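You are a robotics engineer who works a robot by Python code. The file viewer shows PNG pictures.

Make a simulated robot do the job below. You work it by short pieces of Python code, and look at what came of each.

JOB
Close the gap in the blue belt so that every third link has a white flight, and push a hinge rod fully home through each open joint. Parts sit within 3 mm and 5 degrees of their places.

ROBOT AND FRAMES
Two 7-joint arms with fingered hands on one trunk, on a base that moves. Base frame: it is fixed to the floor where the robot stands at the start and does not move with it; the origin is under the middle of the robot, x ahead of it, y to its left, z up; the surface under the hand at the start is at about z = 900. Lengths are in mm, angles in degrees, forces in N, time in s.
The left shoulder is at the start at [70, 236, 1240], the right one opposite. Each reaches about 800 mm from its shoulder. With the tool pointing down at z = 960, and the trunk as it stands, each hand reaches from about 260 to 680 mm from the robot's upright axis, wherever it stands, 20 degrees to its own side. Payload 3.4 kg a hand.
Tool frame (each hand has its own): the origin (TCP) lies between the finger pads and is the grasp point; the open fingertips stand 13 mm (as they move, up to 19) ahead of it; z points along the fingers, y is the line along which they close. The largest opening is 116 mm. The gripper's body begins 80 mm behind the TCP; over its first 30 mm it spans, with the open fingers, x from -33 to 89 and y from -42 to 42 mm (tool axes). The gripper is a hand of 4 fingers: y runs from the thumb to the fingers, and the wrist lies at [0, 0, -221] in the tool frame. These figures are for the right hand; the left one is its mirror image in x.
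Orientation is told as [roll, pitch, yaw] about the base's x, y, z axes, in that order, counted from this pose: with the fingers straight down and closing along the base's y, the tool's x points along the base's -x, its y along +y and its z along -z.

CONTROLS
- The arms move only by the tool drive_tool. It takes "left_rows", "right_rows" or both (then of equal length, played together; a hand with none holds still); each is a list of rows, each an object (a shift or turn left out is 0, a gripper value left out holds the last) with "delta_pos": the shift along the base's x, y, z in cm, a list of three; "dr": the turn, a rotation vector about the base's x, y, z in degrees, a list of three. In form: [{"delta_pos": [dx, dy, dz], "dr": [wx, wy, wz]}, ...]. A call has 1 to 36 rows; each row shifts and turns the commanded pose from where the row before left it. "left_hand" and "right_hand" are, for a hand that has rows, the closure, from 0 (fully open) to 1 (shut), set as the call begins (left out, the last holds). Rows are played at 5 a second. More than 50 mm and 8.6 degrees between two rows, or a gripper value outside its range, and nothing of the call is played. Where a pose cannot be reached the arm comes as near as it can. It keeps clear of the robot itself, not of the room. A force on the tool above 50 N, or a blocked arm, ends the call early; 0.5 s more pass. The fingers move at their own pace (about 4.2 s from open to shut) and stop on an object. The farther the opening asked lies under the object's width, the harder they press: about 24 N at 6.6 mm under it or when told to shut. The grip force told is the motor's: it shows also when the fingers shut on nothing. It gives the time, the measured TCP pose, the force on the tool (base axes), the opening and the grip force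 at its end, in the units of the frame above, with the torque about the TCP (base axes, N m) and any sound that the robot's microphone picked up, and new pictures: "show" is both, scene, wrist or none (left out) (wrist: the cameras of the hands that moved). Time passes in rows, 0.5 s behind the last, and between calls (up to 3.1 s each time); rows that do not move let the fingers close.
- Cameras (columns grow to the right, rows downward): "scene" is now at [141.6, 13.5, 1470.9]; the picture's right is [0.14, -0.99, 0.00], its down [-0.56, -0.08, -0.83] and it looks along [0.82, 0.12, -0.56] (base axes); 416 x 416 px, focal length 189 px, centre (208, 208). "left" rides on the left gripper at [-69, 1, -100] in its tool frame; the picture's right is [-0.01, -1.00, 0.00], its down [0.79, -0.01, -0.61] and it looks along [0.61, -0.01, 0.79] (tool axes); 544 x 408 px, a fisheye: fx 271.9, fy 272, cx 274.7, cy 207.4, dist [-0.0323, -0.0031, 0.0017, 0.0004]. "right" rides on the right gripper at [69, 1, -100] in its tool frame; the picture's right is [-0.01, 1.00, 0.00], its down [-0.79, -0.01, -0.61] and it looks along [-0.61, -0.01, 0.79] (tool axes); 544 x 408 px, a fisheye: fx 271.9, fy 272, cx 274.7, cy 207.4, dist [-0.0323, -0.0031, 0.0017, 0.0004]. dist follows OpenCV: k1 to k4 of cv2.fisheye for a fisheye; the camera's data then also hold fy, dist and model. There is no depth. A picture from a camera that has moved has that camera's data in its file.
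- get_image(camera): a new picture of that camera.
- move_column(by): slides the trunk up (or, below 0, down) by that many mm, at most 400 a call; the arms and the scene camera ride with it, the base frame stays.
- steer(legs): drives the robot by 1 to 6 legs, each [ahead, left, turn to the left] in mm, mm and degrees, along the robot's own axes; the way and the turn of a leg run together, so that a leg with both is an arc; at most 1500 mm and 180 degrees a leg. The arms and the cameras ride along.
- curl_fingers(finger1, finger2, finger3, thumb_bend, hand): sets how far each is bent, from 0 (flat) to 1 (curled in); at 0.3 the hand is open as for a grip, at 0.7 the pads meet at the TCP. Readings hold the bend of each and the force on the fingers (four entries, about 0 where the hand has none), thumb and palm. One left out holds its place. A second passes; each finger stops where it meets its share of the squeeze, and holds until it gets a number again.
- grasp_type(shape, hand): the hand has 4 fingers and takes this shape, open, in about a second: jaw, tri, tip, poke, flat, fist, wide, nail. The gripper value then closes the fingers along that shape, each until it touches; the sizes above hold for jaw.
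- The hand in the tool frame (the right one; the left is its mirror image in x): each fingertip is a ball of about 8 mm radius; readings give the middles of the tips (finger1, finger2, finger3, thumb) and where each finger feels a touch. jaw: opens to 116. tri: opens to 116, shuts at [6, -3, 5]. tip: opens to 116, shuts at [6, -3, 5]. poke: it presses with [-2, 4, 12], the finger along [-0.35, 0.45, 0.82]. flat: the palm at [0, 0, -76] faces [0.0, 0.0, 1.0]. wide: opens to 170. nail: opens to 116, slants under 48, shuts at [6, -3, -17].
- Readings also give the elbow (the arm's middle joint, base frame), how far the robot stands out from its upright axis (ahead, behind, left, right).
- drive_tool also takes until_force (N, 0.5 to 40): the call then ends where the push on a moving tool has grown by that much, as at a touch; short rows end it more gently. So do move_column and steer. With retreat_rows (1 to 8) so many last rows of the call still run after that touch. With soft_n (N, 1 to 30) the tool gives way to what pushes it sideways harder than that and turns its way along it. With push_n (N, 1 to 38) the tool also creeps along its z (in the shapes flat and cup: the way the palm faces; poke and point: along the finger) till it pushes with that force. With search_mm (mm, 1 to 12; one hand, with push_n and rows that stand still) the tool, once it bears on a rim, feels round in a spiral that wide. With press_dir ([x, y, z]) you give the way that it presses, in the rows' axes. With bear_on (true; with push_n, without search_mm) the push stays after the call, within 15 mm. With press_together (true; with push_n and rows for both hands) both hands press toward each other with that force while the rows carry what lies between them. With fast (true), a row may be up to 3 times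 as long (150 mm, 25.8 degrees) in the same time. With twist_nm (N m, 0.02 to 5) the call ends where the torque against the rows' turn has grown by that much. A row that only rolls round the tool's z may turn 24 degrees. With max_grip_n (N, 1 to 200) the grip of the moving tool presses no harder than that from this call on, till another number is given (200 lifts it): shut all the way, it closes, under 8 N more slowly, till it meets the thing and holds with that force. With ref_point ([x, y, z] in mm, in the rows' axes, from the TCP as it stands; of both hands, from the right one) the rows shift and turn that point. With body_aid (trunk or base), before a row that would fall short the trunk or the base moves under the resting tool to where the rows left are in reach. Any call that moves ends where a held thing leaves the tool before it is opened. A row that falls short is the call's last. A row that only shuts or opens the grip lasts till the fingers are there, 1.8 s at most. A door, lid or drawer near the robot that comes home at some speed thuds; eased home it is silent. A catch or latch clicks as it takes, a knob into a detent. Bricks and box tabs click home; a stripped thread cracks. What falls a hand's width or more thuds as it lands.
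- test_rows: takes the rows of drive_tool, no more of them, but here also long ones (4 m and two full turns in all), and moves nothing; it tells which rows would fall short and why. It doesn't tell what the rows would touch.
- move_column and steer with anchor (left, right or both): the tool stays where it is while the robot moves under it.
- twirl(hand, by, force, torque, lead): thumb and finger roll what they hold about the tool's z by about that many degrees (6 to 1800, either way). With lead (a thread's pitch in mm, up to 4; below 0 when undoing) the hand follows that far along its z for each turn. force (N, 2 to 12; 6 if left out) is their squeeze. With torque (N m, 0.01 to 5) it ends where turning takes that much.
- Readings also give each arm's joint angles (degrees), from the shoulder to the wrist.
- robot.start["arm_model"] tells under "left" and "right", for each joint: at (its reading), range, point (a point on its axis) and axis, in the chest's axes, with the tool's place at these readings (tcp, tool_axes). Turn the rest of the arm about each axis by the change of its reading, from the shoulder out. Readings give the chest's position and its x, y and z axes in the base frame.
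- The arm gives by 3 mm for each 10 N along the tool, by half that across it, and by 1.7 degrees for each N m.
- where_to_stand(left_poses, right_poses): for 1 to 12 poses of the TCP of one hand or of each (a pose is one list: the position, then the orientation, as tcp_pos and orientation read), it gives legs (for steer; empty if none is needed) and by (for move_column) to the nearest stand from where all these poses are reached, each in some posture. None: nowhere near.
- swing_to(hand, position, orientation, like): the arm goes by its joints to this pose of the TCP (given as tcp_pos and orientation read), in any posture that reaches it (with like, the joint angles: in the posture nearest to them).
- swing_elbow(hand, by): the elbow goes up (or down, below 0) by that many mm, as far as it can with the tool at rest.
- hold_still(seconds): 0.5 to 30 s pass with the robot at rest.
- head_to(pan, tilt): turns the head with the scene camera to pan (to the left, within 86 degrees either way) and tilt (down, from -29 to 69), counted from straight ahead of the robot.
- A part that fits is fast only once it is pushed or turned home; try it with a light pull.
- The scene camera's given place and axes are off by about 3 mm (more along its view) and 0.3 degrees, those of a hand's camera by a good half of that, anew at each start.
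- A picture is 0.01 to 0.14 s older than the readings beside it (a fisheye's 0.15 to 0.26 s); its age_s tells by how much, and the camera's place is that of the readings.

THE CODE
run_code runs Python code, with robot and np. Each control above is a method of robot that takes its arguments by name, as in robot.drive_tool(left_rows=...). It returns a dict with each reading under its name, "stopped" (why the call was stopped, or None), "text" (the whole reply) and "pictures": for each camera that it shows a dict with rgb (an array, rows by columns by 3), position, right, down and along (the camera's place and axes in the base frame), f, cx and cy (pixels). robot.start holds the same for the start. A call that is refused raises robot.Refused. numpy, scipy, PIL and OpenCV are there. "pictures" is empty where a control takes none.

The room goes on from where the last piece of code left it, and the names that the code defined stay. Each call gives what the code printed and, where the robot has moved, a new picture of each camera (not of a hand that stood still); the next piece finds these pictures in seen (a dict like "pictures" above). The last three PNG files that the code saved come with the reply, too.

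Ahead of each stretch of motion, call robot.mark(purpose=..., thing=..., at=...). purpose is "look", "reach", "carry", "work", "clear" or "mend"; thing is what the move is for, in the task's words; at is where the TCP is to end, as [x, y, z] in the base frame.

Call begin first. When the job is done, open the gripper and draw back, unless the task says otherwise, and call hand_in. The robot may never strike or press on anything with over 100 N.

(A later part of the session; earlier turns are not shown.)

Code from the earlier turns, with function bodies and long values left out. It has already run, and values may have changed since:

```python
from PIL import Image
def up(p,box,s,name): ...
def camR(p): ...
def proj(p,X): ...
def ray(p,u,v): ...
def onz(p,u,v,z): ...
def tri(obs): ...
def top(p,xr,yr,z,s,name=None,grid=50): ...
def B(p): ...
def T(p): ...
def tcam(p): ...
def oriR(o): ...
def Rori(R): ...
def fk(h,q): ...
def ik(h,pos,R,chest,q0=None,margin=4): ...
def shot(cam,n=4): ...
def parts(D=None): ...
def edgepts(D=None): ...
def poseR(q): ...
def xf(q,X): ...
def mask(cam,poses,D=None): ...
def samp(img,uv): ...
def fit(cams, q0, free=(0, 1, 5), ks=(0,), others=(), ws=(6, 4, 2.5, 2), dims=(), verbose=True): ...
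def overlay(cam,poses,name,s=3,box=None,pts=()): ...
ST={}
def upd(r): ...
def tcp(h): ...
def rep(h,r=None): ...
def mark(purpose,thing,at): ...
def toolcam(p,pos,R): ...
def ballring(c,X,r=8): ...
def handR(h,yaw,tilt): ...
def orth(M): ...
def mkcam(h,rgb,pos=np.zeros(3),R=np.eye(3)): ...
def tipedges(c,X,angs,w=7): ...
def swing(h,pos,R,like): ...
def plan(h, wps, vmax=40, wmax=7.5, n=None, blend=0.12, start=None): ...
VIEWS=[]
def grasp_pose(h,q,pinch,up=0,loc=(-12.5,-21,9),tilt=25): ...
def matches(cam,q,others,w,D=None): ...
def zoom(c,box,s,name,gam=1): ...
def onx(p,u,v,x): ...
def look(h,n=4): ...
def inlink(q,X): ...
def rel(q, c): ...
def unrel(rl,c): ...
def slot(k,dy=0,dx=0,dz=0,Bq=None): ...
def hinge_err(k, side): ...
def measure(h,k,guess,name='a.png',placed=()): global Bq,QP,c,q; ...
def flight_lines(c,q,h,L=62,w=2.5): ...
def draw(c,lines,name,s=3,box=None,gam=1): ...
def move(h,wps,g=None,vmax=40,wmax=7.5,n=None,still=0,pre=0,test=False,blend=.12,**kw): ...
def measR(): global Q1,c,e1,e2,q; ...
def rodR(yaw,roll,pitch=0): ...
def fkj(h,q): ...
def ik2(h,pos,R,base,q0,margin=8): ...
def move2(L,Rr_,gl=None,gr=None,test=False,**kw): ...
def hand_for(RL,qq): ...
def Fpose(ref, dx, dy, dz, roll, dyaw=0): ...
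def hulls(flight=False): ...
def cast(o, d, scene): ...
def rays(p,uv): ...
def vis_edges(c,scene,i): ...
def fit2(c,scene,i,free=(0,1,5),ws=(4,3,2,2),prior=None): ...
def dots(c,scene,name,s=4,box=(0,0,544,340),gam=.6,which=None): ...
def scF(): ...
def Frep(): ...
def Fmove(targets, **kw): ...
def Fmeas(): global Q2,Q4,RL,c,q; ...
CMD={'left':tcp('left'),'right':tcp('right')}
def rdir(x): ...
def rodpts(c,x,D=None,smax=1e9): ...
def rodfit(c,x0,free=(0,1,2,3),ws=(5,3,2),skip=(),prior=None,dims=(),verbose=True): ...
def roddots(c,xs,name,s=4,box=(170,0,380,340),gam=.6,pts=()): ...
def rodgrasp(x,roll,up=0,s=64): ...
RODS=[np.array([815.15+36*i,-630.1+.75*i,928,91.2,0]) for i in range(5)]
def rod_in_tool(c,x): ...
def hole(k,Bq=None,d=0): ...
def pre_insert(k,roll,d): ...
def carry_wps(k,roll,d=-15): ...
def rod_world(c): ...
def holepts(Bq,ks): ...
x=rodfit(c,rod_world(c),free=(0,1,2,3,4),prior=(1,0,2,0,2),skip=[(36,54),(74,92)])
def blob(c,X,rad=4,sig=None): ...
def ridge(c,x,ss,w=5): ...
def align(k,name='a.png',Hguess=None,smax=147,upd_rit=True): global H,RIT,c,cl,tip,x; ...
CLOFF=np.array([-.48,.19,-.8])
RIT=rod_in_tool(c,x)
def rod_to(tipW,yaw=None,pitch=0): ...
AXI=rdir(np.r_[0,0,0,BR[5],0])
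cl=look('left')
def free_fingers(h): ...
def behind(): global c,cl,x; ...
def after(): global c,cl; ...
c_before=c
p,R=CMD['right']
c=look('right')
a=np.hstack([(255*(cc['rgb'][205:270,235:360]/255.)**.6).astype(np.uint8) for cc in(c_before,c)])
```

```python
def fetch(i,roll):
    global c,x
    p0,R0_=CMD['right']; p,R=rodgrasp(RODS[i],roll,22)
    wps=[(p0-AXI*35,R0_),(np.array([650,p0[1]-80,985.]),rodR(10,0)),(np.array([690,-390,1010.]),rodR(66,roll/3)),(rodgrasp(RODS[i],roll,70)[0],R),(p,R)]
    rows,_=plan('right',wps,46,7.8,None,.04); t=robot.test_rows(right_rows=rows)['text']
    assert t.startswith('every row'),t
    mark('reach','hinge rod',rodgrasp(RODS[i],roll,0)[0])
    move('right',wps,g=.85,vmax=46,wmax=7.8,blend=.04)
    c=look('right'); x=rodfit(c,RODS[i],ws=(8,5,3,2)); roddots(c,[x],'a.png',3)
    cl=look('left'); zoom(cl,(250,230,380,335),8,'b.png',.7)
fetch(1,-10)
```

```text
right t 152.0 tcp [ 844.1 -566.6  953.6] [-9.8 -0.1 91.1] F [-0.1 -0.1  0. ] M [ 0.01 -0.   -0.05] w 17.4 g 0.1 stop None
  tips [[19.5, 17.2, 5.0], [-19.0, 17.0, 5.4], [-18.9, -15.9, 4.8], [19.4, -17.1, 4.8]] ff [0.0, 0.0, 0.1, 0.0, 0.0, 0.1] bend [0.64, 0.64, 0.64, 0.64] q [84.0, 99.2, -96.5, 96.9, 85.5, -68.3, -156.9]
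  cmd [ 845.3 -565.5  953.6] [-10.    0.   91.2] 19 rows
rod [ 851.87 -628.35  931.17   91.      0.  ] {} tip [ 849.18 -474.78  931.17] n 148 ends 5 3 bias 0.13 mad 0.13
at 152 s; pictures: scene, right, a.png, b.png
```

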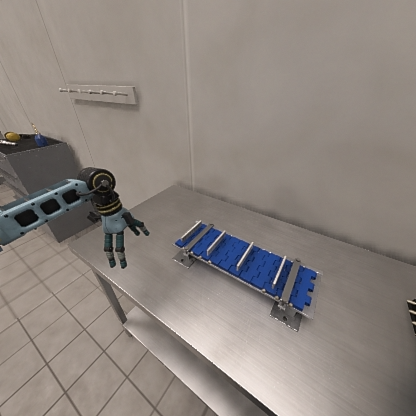

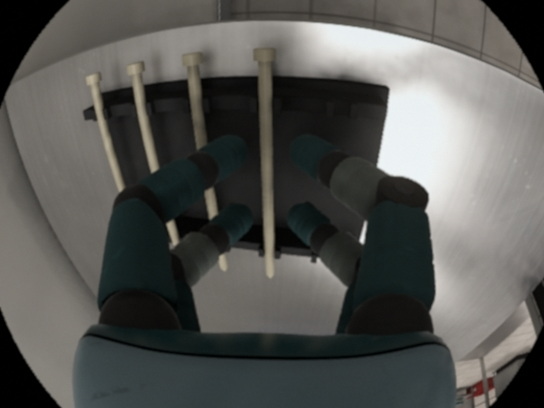

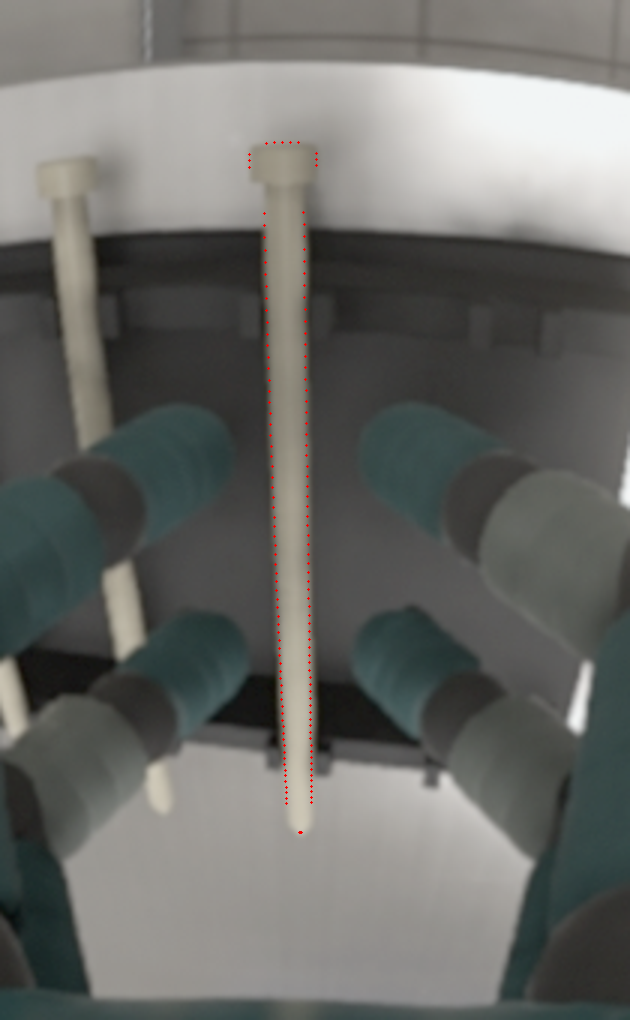

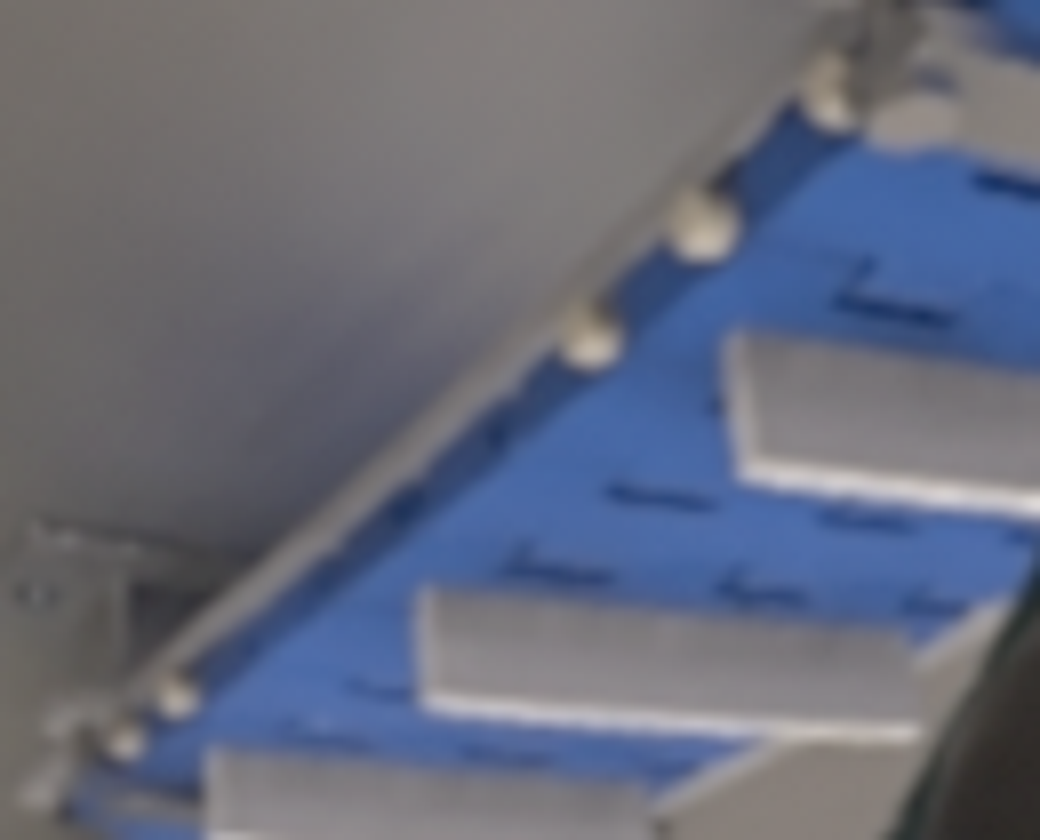

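```python
BR=np.array([810.6,4.2,951,0,0,-.3])
def grip_carry(roll,k,roll2):
    global c,x,RIT
    p,R=rodgrasp(x,roll,0)
    move('right',[(p,R)],vmax=12)
    move('right',[],g=1,still=1,max_grip_n=15)
    c=look('right'); x=rodfit(c,x,free=(0,1,2,3),skip=[(36,54),(74,92)]); RIT=rod_in_tool(c,x); print(RIT)
    ff=ST['right_finger forces']; assert min(ff[0],ff[1],ff[2],ff[4])>5 and abs(RIT[0][2]-3.5)<3
    wps=carry_wps(k,roll2); rows,_=plan('right',wps,45,7.5,None,.04); t=robot.test_rows(right_rows=rows)['text']; assert t.startswith('every row'),t
    mark('carry','hinge rod',wps[-1][0])
    move('right',wps,vmax=45,blend=.04)
    align(k)
grip_carry(-10,1,4)
```

```text
right t 153.0 tcp [ 849.4 -566.2  935.3] [-9.7 -0.1 91.1] F [-0.1  0.   0.2] M [ 0.02 -0.01  0.04] w 17.4 g 0.1 stop None
  tips [[19.5, 17.2, 5.0], [-19.0, 17.0, 5.4], [-18.9, -15.9, 4.8], [19.4, -17.1, 4.8]] ff [0.0, 0.0, 0.0, 0.0, 0.1, 0.0] bend [0.64, 0.64, 0.64, 0.64] q [82.4, 97.2, -98.0, 94.7, 85.7, -65.1, -156.9]
  cmd [ 850.1 -564.4  935.1] [-10.   0.  91.] 3 rows
right t 154.7 tcp [ 849.  -563.9  939.4] [-10.   0.  91.] F [-1.7  0.1  8.9] M [ 0.02  0.01 -0.02] w 2.5 g 0.1 stop None
  tips [[19.1, 3.9, 1.3], [-19.3, 4.3, 1.4], [-18.8, -3.9, 1.8], [19.2, -4.6, 2.0]] ff [0.1, 0.1, 0.0, 0.1, 0.0, 0.0] bend [0.72, 0.72, 0.72, 0.75] q [82.6, 97.3, -97.7, 94.8, 85.7, -65.5, -157.0]
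  cmd [ 850.1 -564.4  935.1] [-10.   0.  91.] 1 rows
rod [ 852.86 -629.63  926.5    90.74    0.  ] {} tip [ 850.87 -476.04  926.5 ] n 95 ends 5 0 bias 0.01 mad 0.20
(array([65.29, -0.15,  8.77]), array([-1., -0.,  0.]))
Traceback (most recent call last):
  File "code84", line 14, in <module>
    grip_carry(-10,1,4)
    ~~~~~~~~~~^^^^^^^^^
  File "code84", line 9, in grip_carry
    ff=ST['right_finger forces']; assert min(ff[0],ff[1],ff[2],ff[4])>5 and abs(RIT[0][2]-3.5)<3
                                         ^^^^^^^^^^^^^^^^^^^^^^^^^^^^^^^^^^^^^^^^^^^^^^^^^^^^^^^
AssertionError
at 155 s; pictures: scene, right
```

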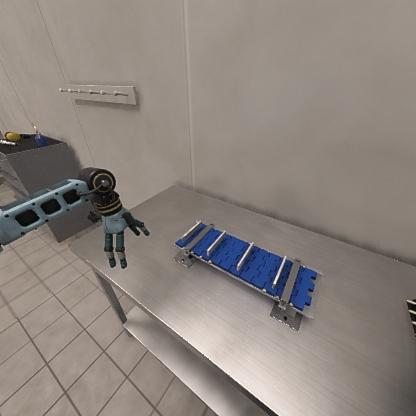

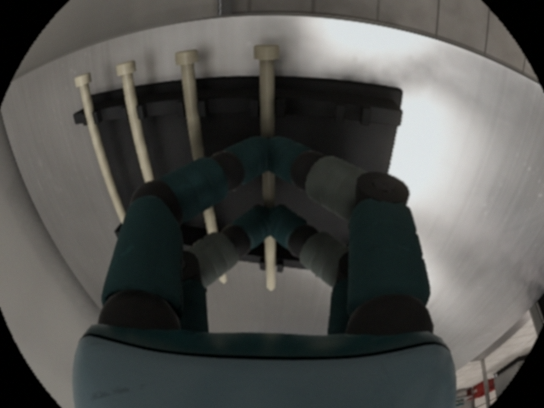

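```python
p,R=CMD['right']; mark('mend','hinge rod',p-[0,0,3])
move('right',[],g=.86,still=1)
move('right',[(p+R@np.array([0,0,3.]),R)])
c=look('right'); x=rodfit(c,np.r_[x[:2],929.5,91,0],ws=(8,5,3,2)); print(rod_in_tool(c,x)); roddots(c,[x],'a.png',3)
```

```text
right t 157.2 tcp [ 850.4 -565.8  941.1] [-9.9  0.  91.1] F [ 0.3 -0.9 -0.4] M [-0.03 -0.01 -0.01] w 17.9 g 0.0 stop None
  tips [[19.1, 17.1, 5.3], [-19.0, 18.1, 5.0], [-18.0, -17.7, 4.8], [19.4, -17.3, 4.7]] ff [0.1, 0.0, 0.1, 0.0, 0.0, 0.0] bend [0.64, 0.63, 0.63, 0.64] q [82.6, 97.5, -97.3, 95.0, 85.7, -66.0, -156.9]
  cmd [ 850.1 -564.4  935.1] [-10.   0.  91.] 1 rows
right t 158.0 tcp [ 851.9 -566.1  931.9] [-9.8  0.  91.1] F [-0.5  0.1  0.3] M [-0.02  0.01 -0.01] w 16.2 g 0.1 stop None
  tips [[18.5, 16.4, 4.7], [-18.9, 16.1, 4.6], [-19.0, -14.8, 4.6], [19.2, -16.7, 5.5]] ff [0.0, 0.0, 0.1, 0.1, 0.0, 0.0] bend [0.64, 0.64, 0.64, 0.65] q [81.9, 96.8, -98.0, 94.2, 85.8, -64.7, -157.0]
  cmd [ 850.6 -564.4  932.2] [-10.   0.  91.] 1 rows
rod [ 852.42 -628.64  928.13   91.07    0.  ] {} tip [ 849.55 -475.06  928.13] n 148 ends 5 3 bias 0.11 mad 0.13
(array([64.3 ,  0.08,  4.07]), array([-1., -0.,  0.]))
at 158 s; pictures: scene, right, a.png
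```

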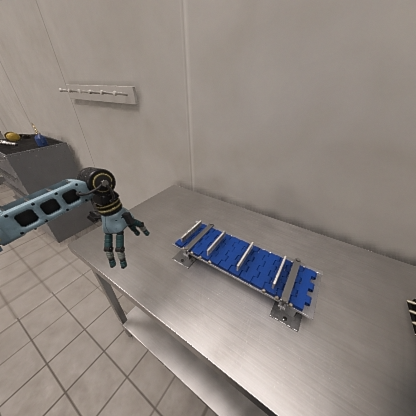

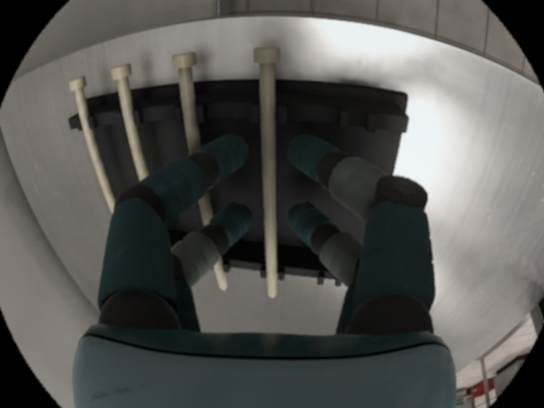

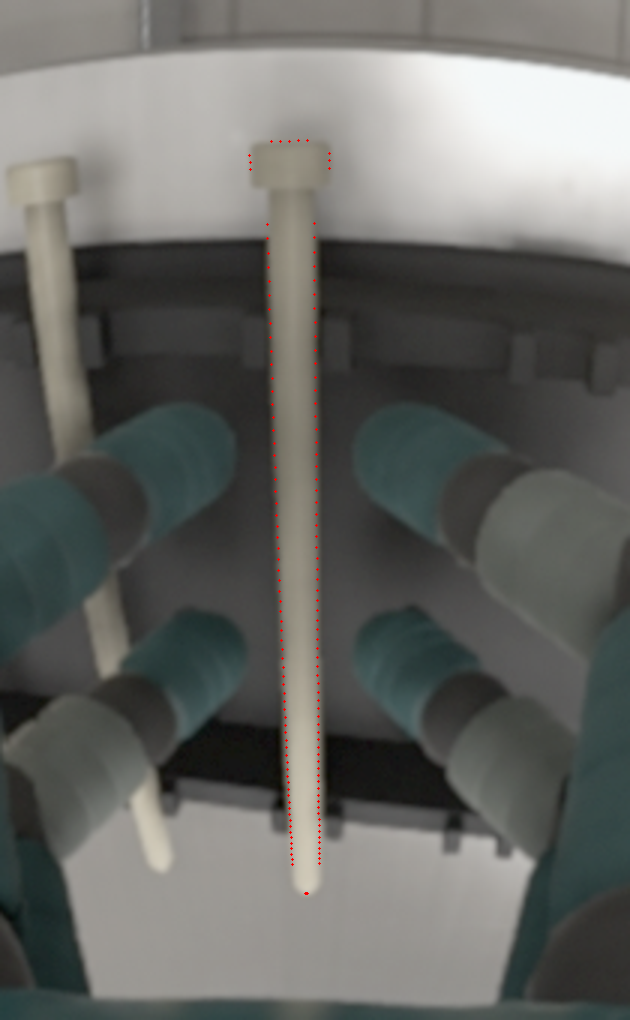

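```python
def settle_grip():
    global c,x,RIT
    o,_=rod_in_tool(c,x); mid=c['tR'].T@(x[:3]+rdir(x)*64-c['tp']); p,R=CMD['right']; d=np.array([0,mid[1],mid[2]-2.8])
    if np.linalg.norm(d)>.7: move('right',[(p+R@d,R)])
    move('right',[],g=1,still=1,max_grip_n=15)
    c=look('right'); x=rodfit(c,x,free=(0,1,2,3),skip=[(36,54),(74,92)]); RIT=rod_in_tool(c,x); print(RIT)
    ff=ST['right_finger forces']; assert min(ff[0],ff[1],ff[2],ff[4])>5 and abs(RIT[0][2]-3)<2.5
def carry(k,roll2):
    wps=carry_wps(k,roll2); rows,_=plan('right',wps,45,7.5,None,.04); t=robot.test_rows(right_rows=rows)['text']; assert t.startswith('every row'),t
    mark('carry','hinge rod',wps[-1][0])
    move('right',wps,vmax=45,blend=.04,still=1)
    align(k)
settle_grip(); carry(1,4)
```

```text
right t 158.4 tcp [ 851.9 -564.3  932.1] [-9.9  0.  91.1] F [0.2 0.3 0.2] M [-0.02 -0.02  0.  ] w 16.2 g 0.1 stop None
  tips [[18.5, 16.4, 4.7], [-18.9, 16.1, 4.6], [-19.0, -14.8, 4.6], [19.2, -16.7, 5.5]] ff [0.0, 0.1, 0.0, 0.1, 0.1, 0.1] bend [0.64, 0.64, 0.64, 0.65] q [81.8, 96.8, -98.1, 94.2, 85.8, -64.5, -156.9]
  cmd [ 850.7 -564.4  930.9] [-10.   0.  91.] 1 rows
right t 159.8 tcp [ 851.8 -564.4  932. ] [-9.9  0.  91.1] F [-0.  -0.6 -0.3] M [ 0.02 -0.02  0.  ] w 0.0 g 15.5 stop None
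  tips [[19.6, 3.9, 3.0], [-18.6, 4.0, 1.1], [-19.1, -2.9, 2.4], [19.3, -3.7, 3.2]] ff [0.1, 0.1, 0.0, 0.0, 0.1, 0.1] bend [0.72, 0.72, 0.73, 0.72] q [81.8, 96.8, -98.1, 94.2, 85.8, -64.5, -156.9]
  cmd [ 850.7 -564.4  930.9] [-10.   0.  91.] 1 rows
rod [ 848.55 -629.97  939.62   90.09    0.  ] {} tip [ 848.32 -476.37  939.62] n 109 ends 5 0 bias 0.59 mad 0.19
(array([65.56,  1.9 , -9.19]), array([-1.  , -0.02,  0.  ]))
Traceback (most recent call last):
  File "code86", line 14, in <module>
    settle_grip(); carry(1,4)
    ~~~~~~~~~~~^^
  File "code86", line 8, in settle_grip
    ff=ST['right_finger forces']; assert min(ff[0],ff[1],ff[2],ff[4])>5 and abs(RIT[0][2]-3)<2.5
                                         ^^^^^^^^^^^^^^^^^^^^^^^^^^^^^^^^^^^^^^^^^^^^^^^^^^^^^^^
AssertionError
at 160 s; pictures: scene, right
```

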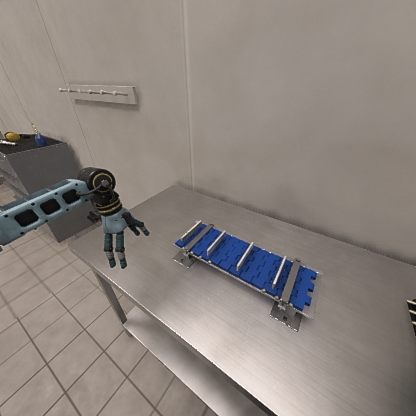

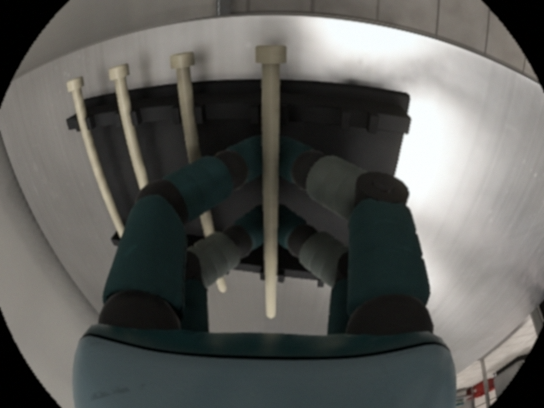

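```python
for i,v in enumerate(VIEWS):
    if v['h']=='right' and v['tp'][1]<-550 and v['tp'][2]<960:
        j=1 if v['tp'][0]<830 else 2
        out=[]
        for jj in(j,j+1):
            xx=rodfit(v,RODS[jj]+[1,0,0,0,0],skip=[(42,140)],ws=(8,5,3,2),verbose=False); out.append(xx)
        me=out[0]-[36,.75,0,0,0]
        print(i,v['tp'],v['read'][0],out[0],'slot in tool',v['tR'].T@(me[:3]+rdir(me)*64-v['tp']),'tips z',v['tips'][:,2].mean().round(1))
zoom(c,(200,30,340,335),4,'a.png',.6)
```

```text
42 [ 811.28 -564.81  955.75] [ 812.14 -566.13  956.9 ] [ 850.68 -629.4   928.59   91.      0.  ] slot in tool [ 1.46  1.64 27.2 ] tips z 4.4
43 [ 813.25 -566.13  931.96] [ 814.   -566.52  932.9 ] [ 851.65 -629.26  929.79   90.99    0.  ] slot in tool [-0.07 -0.97  2.33] tips z 3.8
58 [ 845.3  -565.46  953.61] [ 844.15 -566.59  953.6 ] [ 887.43 -627.78  931.4    90.8     0.  ] slot in tool [-0.79 -1.4  22.78] tips z 5.0
60 [ 850.05 -564.37  935.1 ] [ 849.   -563.94  939.4 ] [ 888.2  -629.22  926.34   90.66    0.  ] slot in tool [1.62 0.16 8.87] tips z 1.6
61 [ 850.57 -564.36  932.15] [ 851.92 -566.09  931.9 ] [ 887.39 -628.13  928.48   90.92    0.  ] slot in tool [0.52 0.84 3.58] tips z 4.8
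62 [ 850.75 -564.36  930.89] [ 851.76 -564.43  932.  ] [ 887.08 -628.72  929.7    90.67    0.  ] slot in tool [1.1  0.63 1.1 ] tips z 2.4
at 160 s; pictures: a.png
```

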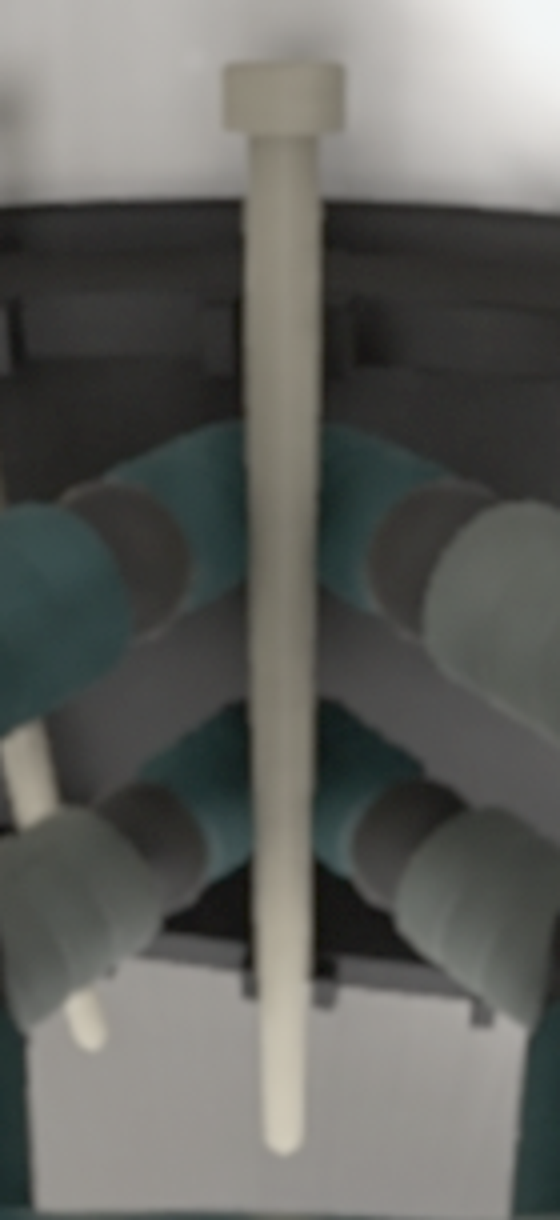

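```python
p,R=CMD['right']
move('right',[],g=.87,still=1)
move('right',[(p+R@np.array([0,0,-2.]),R)])
c=look('right'); x=rodfit(c,np.array([852.4,-628.6,929,91,0]),ws=(8,5,3,2)); print(rod_in_tool(c,x)); roddots(c,[x],'a.png',3)
```

```text
right t 160.9 tcp [ 851.9 -564.3  932. ] [-9.9  0.  91.1] F [-0.9  1.2 -0.5] M [0. 0. 0.] w 13.8 g 0.1 stop None
  tips [[18.4, 14.9, 6.0], [-19.0, 15.2, 5.8], [-18.8, -14.8, 5.6], [19.8, -14.9, 5.2]] ff [0.0, 0.0, 0.0, 0.0, 0.1, 0.0] bend [0.65, 0.65, 0.65, 0.65] q [81.8, 96.8, -98.1, 94.2, 85.8, -64.5, -156.9]
  cmd [ 850.7 -564.4  930.9] [-10.   0.  91.] 1 rows
right t 161.7 tcp [ 850.9 -565.4  933.9] [-9.9  0.  91.1] F [ 0.2  0.4 -0.9] M [0.02 0.03 0.02] w 13.9 g 0.0 stop None
  tips [[18.4, 14.9, 6.0], [-19.0, 15.2, 5.8], [-18.8, -14.8, 5.6], [19.8, -14.9, 5.2]] ff [0.1, 0.1, 0.1, 0.0, 0.0, 0.0] bend [0.65, 0.65, 0.65, 0.65] q [81.9, 97.0, -97.8, 94.5, 85.7, -64.8, -156.9]
  cmd [ 850.4 -564.4  932.9] [-10.   0.  91.] 1 rows
rod [ 851.04 -630.87  929.93   91.07    0.  ] {} tip [ 848.17 -477.3   929.93] n 147 ends 5 3 bias 0.22 mad 0.22
(array([66.5 ,  1.13,  2.78]), array([-1., -0.,  0.]))
at 162 s; pictures: scene, right, a.png
```

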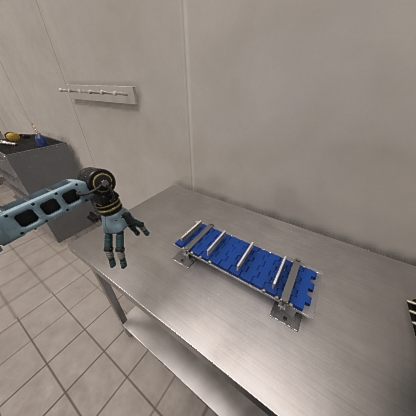

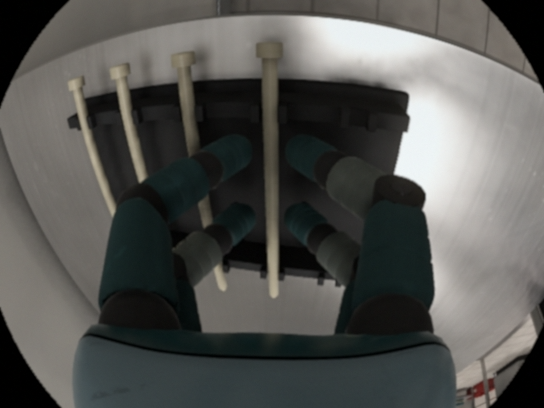

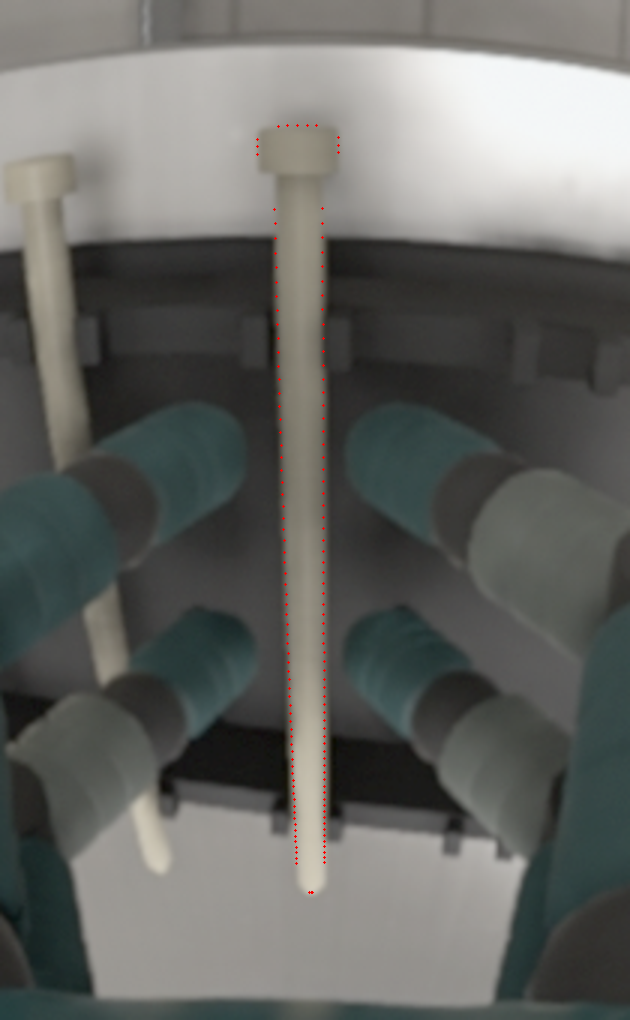

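```python
p,R=CMD['right']
move('right',[(p+R@np.array([0,.5,-.6]),R)],g=1,still=6,max_grip_n=6)
c=look('right'); x=rodfit(c,x,free=(0,1,2,3),skip=[(36,54),(74,92)]); RIT=rod_in_tool(c,x); print(RIT)
```

```text
right t 163.8 tcp [ 850.5 -565.2  933.7] [-9.9 -0.1 91.1] F [ 0.1 -0.3  0.2] M [0.   0.01 0.01] w 3.5 g 5.7 stop None
  tips [[18.7, 8.7, 3.5], [-18.7, 10.2, 4.4], [-18.8, -7.7, 4.0], [19.2, -8.8, 4.5]] ff [4.4, 5.8, 5.5, 0.0, 5.3, 0.0] bend [0.7, 0.69, 0.7, 0.69] q [81.9, 97.2, -97.8, 94.7, 85.7, -64.8, -156.9]
  > right_touch: [[18.9, 3.7, 4.3], [-18.7, 3.6, 3.1], [-18.6, -3.7, 5.3], [19.4, -3.1, 4.4]]
  cmd [ 849.8 -564.4  933.4] [-10.   0.  91.] 7 rows
rod [ 851.32 -631.01  930.24   90.95    0.  ] {} tip [ 848.78 -477.43  930.24] n 110 ends 5 3 bias 0.15 mad 0.14
(array([66.65,  0.28,  3.  ]), array([-1., -0.,  0.]))
at 164 s; pictures: scene, right
```

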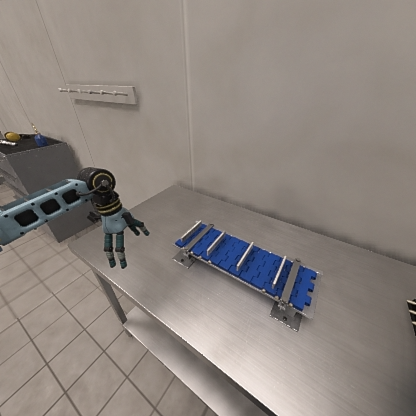

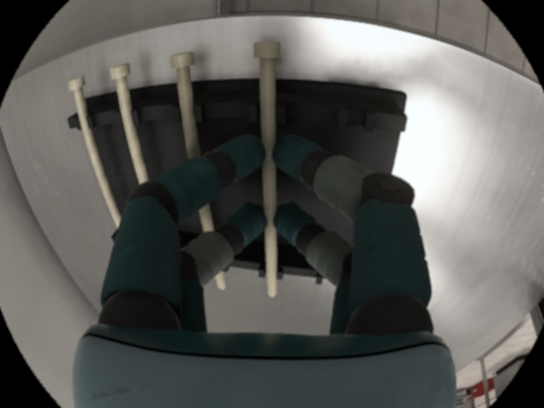

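```python
carry(1,4)
```

```text
right t 168.4 tcp [634.9  43.7 963.1] [ 4.  -0.1 -0.1] F [ 0.1  1.  -0.2] M [-0.02 -0.01  0.  ] w 1.7 g 5.8 stop None
  tips [[18.7, 8.7, 3.5], [-18.7, 10.2, 4.4], [-19.0, -8.4, 3.5], [19.2, -8.7, 5.5]] ff [4.8, 5.6, 5.6, 0.1, 4.7, 0.1] bend [0.69, 0.7, 0.7, 0.7] q [82.0, 4.4, -90.4, 79.7, 81.3, -83.5, 11.1]
  > right_touch: [[19.6, 2.8, 4.1], [-18.8, 2.6, 4.1], [-18.4, -2.2, 4.3], [19.0, -2.9, 4.9]]
  cmd [633.9  43.  961.3] [ 4.   0.  -0.3] 19 rows
hole [735.77  43.07 956.51] res [array([-0.1,  0.8]), array([-0.2, -0.4])] shift [-0.64  0.2  -1.02] 
rod [567.15  44.34 956.59  -0.7    0.32] n 23 mad 0.13 (from hand only: z tip 958.2) 
tip-hole [-15.03  -0.6    0.93] line at face [ 0.   -0.79  1.02]
at 168 s; pictures: scene, right, a.png
```

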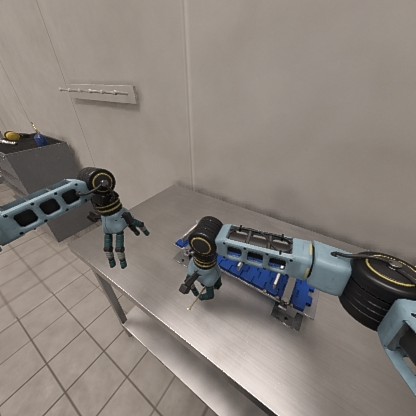

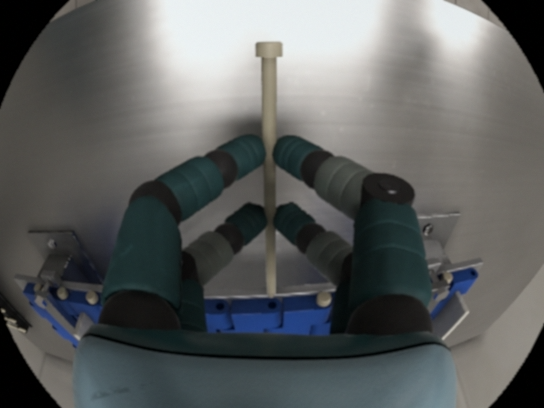

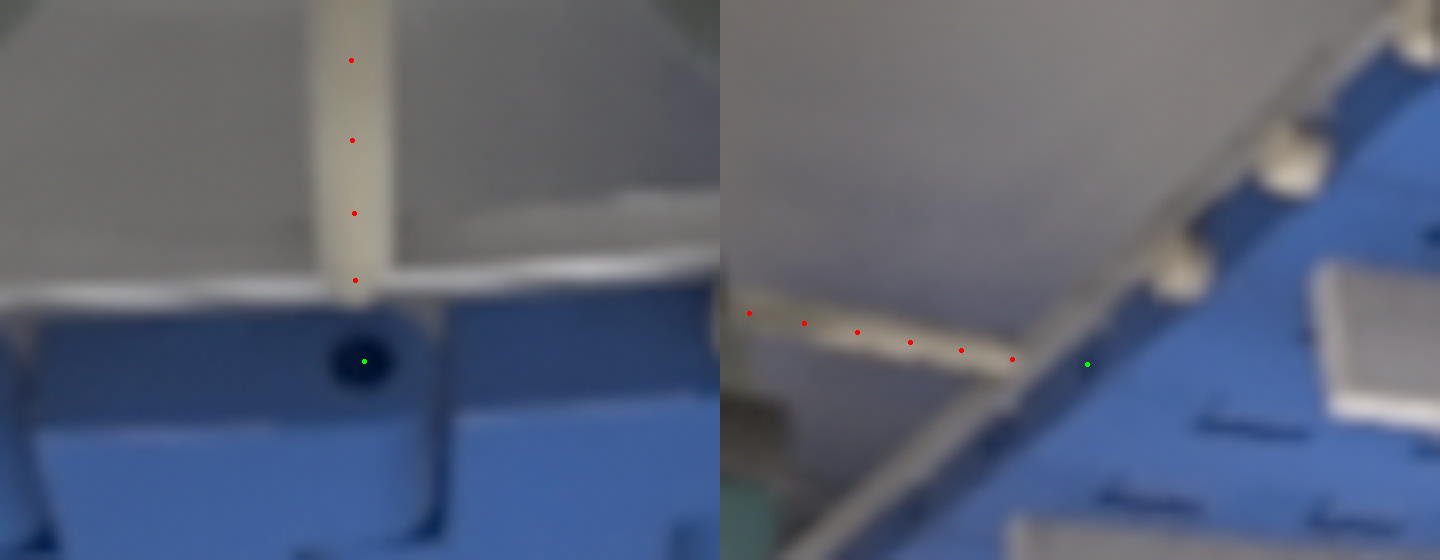

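```python
HS=H.copy()
move('right',[rod_to(H-AXI*9+[0,.5,-.3],pitch=.15),rod_to(H-AXI*6+[0,.5,-.3],pitch=.15)],vmax=5,blend=.02)
align(1,Hguess=H)
```

```text
right t 169.5 tcp [643.4  41.6 960.5] [3.9 0.  0.2] F [-0.4 -0.5  0.2] M [-0.   -0.01 -0.02] w 1.7 g 5.9 stop None
  tips [[18.7, 8.7, 3.5], [-18.7, 10.2, 4.4], [-19.0, -8.4, 3.5], [19.2, -8.7, 5.5]] ff [4.7, 5.6, 5.6, 0.0, 4.8, 0.0] bend [0.69, 0.7, 0.7, 0.7] q [81.9, 4.5, -90.2, 78.0, 81.6, -83.5, 8.8]
  > right_touch: [[18.7, 3.5, 4.2], [-19.0, 3.1, 3.9], [-19.5, -2.6, 3.5], [18.6, -2.7, 5.5]]
  cmd [642.9  43.5 960.4] [4.  0.2 0.1] 3 rows
hole [736.58  42.85 957.42] res [array([-0. ,  0.1]), array([-0., -0.])] shift [-0.05  0.01 -0.08] 
rod [576.12  44.44 957.39  -0.4   -0.01] n 23 mad 0.12 (from hand only: z tip 957.0) 
tip-hole [-6.86  0.52 -0.06] line at face [ 0.    0.47 -0.06]
at 170 s; pictures: scene, right, a.png
```

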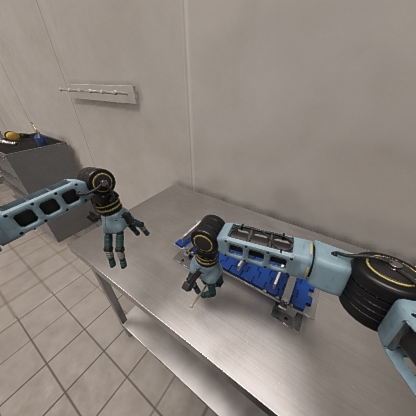

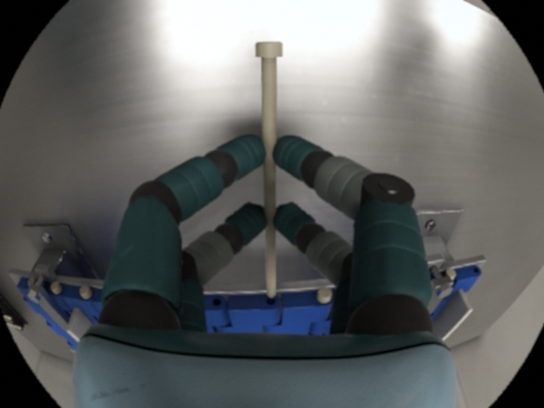

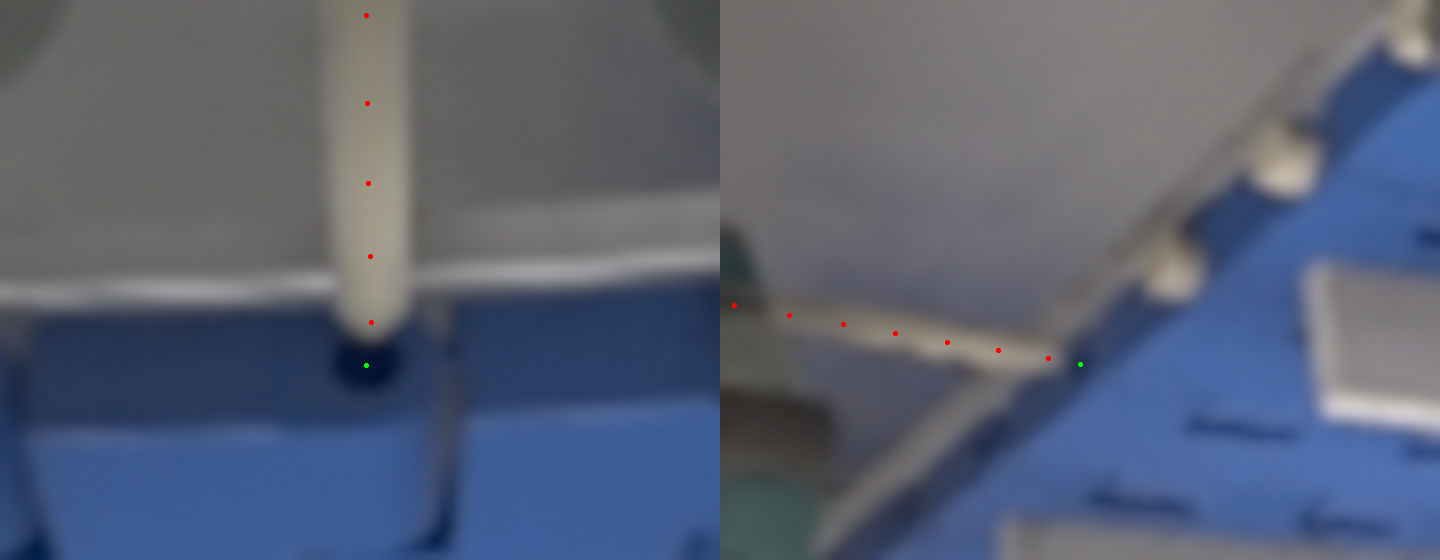

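```python
def feed(dy=0,dz=0):
    global c,x,RIT
    RIT=rod_in_tool(c,x); s0=RIT[0][0]; p,R=CMD['right']; dist=H[0]-32.3-p[0]; d=np.array([0,dy,dz])
    mark('work','hinge rod',p+AXI*dist)
    move('right',[(p+d+AXI*3,R),(p+d+AXI*dist,R)],vmax=4.8,until_force=6,blend=.02)
    c=look('right'); x=rodfit(c,rod_world(c),free=(0,1,3),skip=[(36,54),(74,160)],ws=(8,5,3,2)); RIT=rod_in_tool(c,x); print('slid',RIT[0][0]-s0)
    roddots(c,[x],'c.png',3)
    assert not ST['stopped'] and abs(RIT[0][0]-s0)<2
def behind():
    global c,cl,x,HEAD
    move('right',[],g=.82,still=1)
    assert free_fingers('right') and ST['right_gripper_width']>17
    p,R=CMD['right']; back=RIT[0][0]+33
    move('right',[(p-AXI*back,R)],vmax=30)
    move('right',[],g=1,still=1,max_grip_n=10)
    c=look('right'); uv=blob(c,c['tp']+c['tR']@[-32,0,4.5],8,3); ct=mkcam('right',c['rgb']); HEAD=onx(ct,*uv,-32); print('head in tool',HEAD)
    roddots(c,[],'a.png',5,(190,180,350,340),pts=[c['tp']+c['tR']@HEAD])
feed(-.3,0); behind()
```

```text
right t 172.7 tcp [704.8  41.9 962.3] [3.9 0.1 0.2] F [-0.4  0.3 -0.9] M [ 0.02 -0.01  0.03] w 2.7 g 6.2 stop None
  tips [[18.7, 8.7, 3.5], [-18.7, 10.2, 4.4], [-18.6, -7.9, 3.7], [18.7, -8.4, 3.8]] ff [5.4, 5.8, 5.5, 0.0, 5.6, 0.0] bend [0.69, 0.7, 0.7, 0.69] q [81.9, 4.1, -88.5, 66.1, 82.4, -83.5, -2.8]
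  > right_touch: [[19.0, 3.9, 3.9], [-19.0, 2.8, 4.3], [-19.1, -2.7, 3.8], [19.0, -2.0, 3.4]]
  cmd [704.3  42.9 960.4] [4.  0.2 0.1] 14 rows
rod [637.55  44.39 957.51  -0.85  -0.11] {} tip [791.13  42.1  957.21] n 56 ends 5 0 bias -0.13 mad 0.11
slid -0.03733063210573562
right t 173.7 tcp [703.8  42.1 961.3] [3.9 0.  0.2] F [-1.1 -0.5  0.1] M [ 0.    0.   -0.03] w 20.7 g 0.1 stop None
  tips [[19.1, 18.3, 5.7], [-19.4, 17.8, 5.6], [-18.1, -18.0, 5.7], [19.0, -17.4, 3.9]] ff [0.0, 0.0, 0.1, 0.0, 0.1, 0.0] bend [0.63, 0.63, 0.63, 0.63] q [81.8, 4.0, -88.6, 65.9, 82.3, -83.4, -2.9]
  cmd [704.3  42.9 960.4] [4.  0.2 0.1] 1 rows
right t 175.2 tcp [603.9  43.1 960.7] [ 3.9 -0.1  0.2] F [-0.6  0.1  0.4] M [ 0.03 -0.03 -0.01] w 20.5 g 0.1 stop None
  tips [[18.3, 18.4, 4.8], [-19.4, 17.8, 5.6], [-18.1, -18.0, 5.7], [19.0, -17.4, 3.9]] ff [0.0, 0.1, 0.1, 0.1, 0.0, 0.0] bend [0.63, 0.63, 0.63, 0.63] q [81.6, 3.3, -90.8, 83.7, 80.5, -83.9, 15.9]
  cmd [604.6  43.4 960.4] [4.  0.2 0.1] 5 rows
right t 176.7 tcp [604.   43.1 960.7] [3.9 0.  0.2] F [0.3 0.3 0.1] M [-0.01  0.    0.02] w 0.0 g 2.9 stop None
  tips [[18.7, 6.8, 3.6], [-19.7, 6.7, 4.4], [-18.6, -5.7, 4.6], [19.1, -4.7, 3.8]] ff [0.1, 0.1, 0.1, 0.1, 0.1, 0.0] bend [0.71, 0.71, 0.71, 0.7] q [81.6, 3.3, -90.8, 83.6, 80.5, -84.0, 15.8]
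  cmd [604.6  43.4 960.4] [4.  0.2 0.1] 1 rows
head in tool [-32.     2.32   2.83]
at 177 s; pictures: scene, right, c.png, a.png
```

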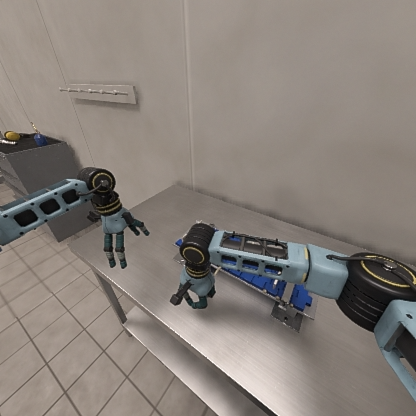

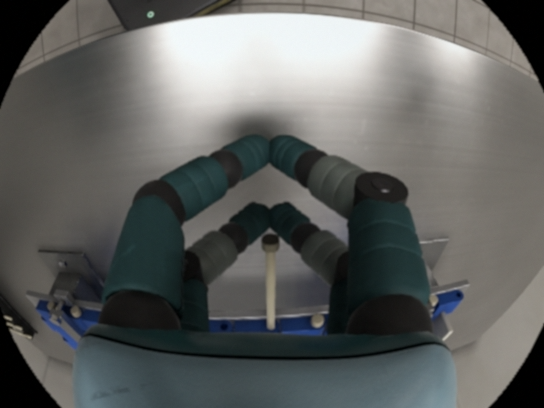

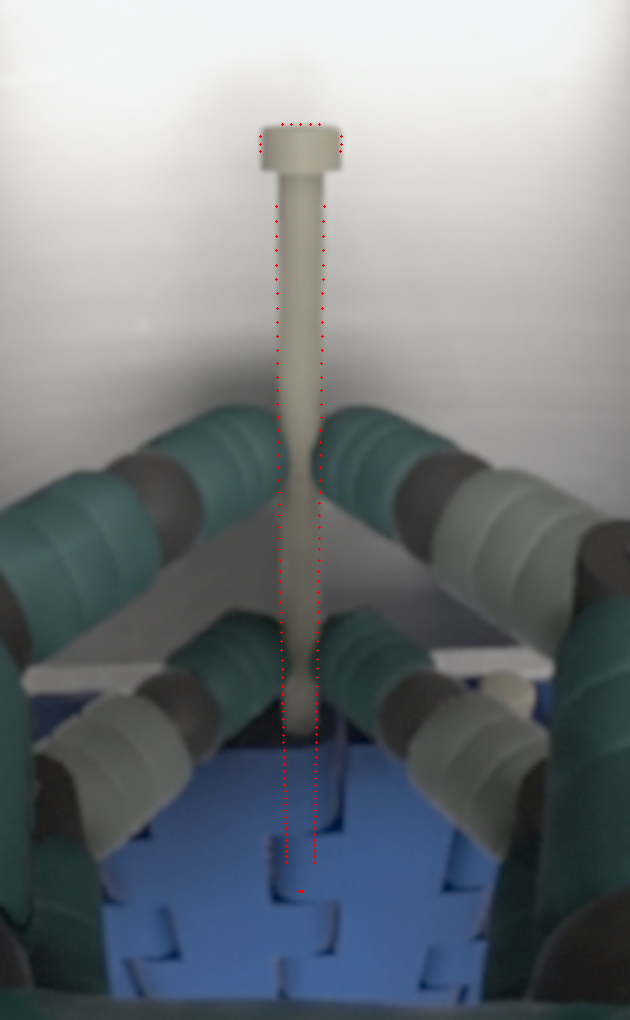

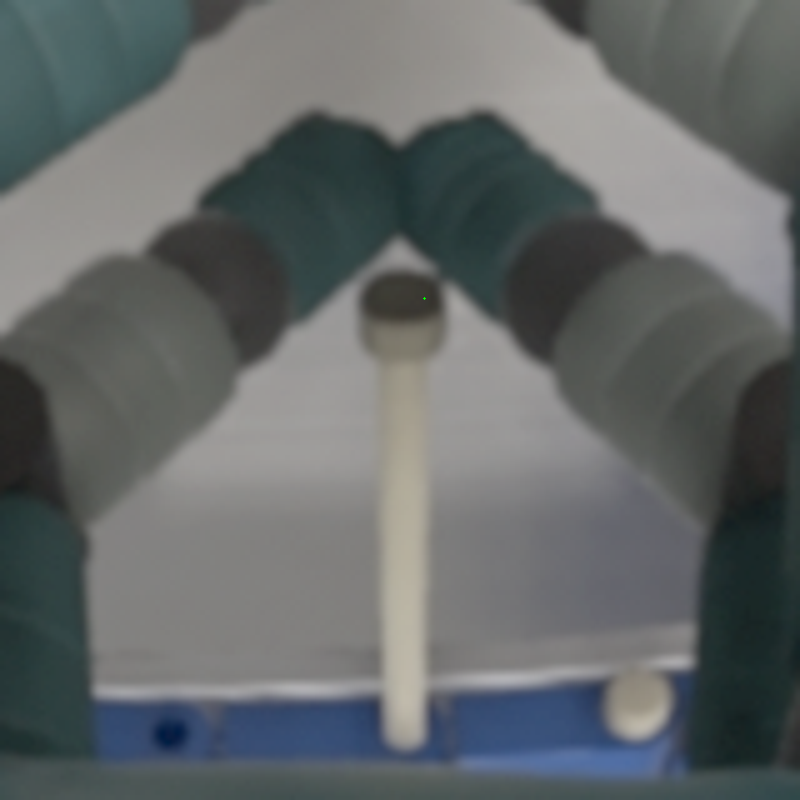

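```python
def push(dy=0,dz=0,extra=0):
    p,R=CMD['right']; d=np.array([0,dy,dz]); dist=H[0]-23.5+extra-p[0]
    mark('work','hinge rod',p+d+AXI*(dist-6))
    move('right',[(p+AXI*4+d,R),(p+AXI*dist+d,R)],vmax=5,until_force=15,blend=.02); after()
push()
```

```text
right t 181.9 tcp [707.4  42.9 962. ] [3.9 0.3 0.5] F [-11.1  -0.5   0.4] M [0.   0.1  0.03] w 0.0 g 3.0 stop None
  tips [[19.2, 7.0, 4.0], [-18.8, 7.4, 3.9], [-18.9, -7.0, 3.7], [18.9, -6.2, 4.2]] ff [0.0, 7.4, 7.5, 0.0, 0.1, 0.1] bend [0.71, 0.71, 0.71, 0.71] q [82.3, 3.6, -89.2, 64.0, 83.6, -82.9, -4.5]
  > right_touch: [-, [-23.1, 3.8, 4.1], [-22.2, -4.1, 3.2], -]
  cmd [713.1  42.8 960.4] [4.  0.2 0.1] 23 rows
at 182 s; pictures: scene, right, a.png, b.png
```

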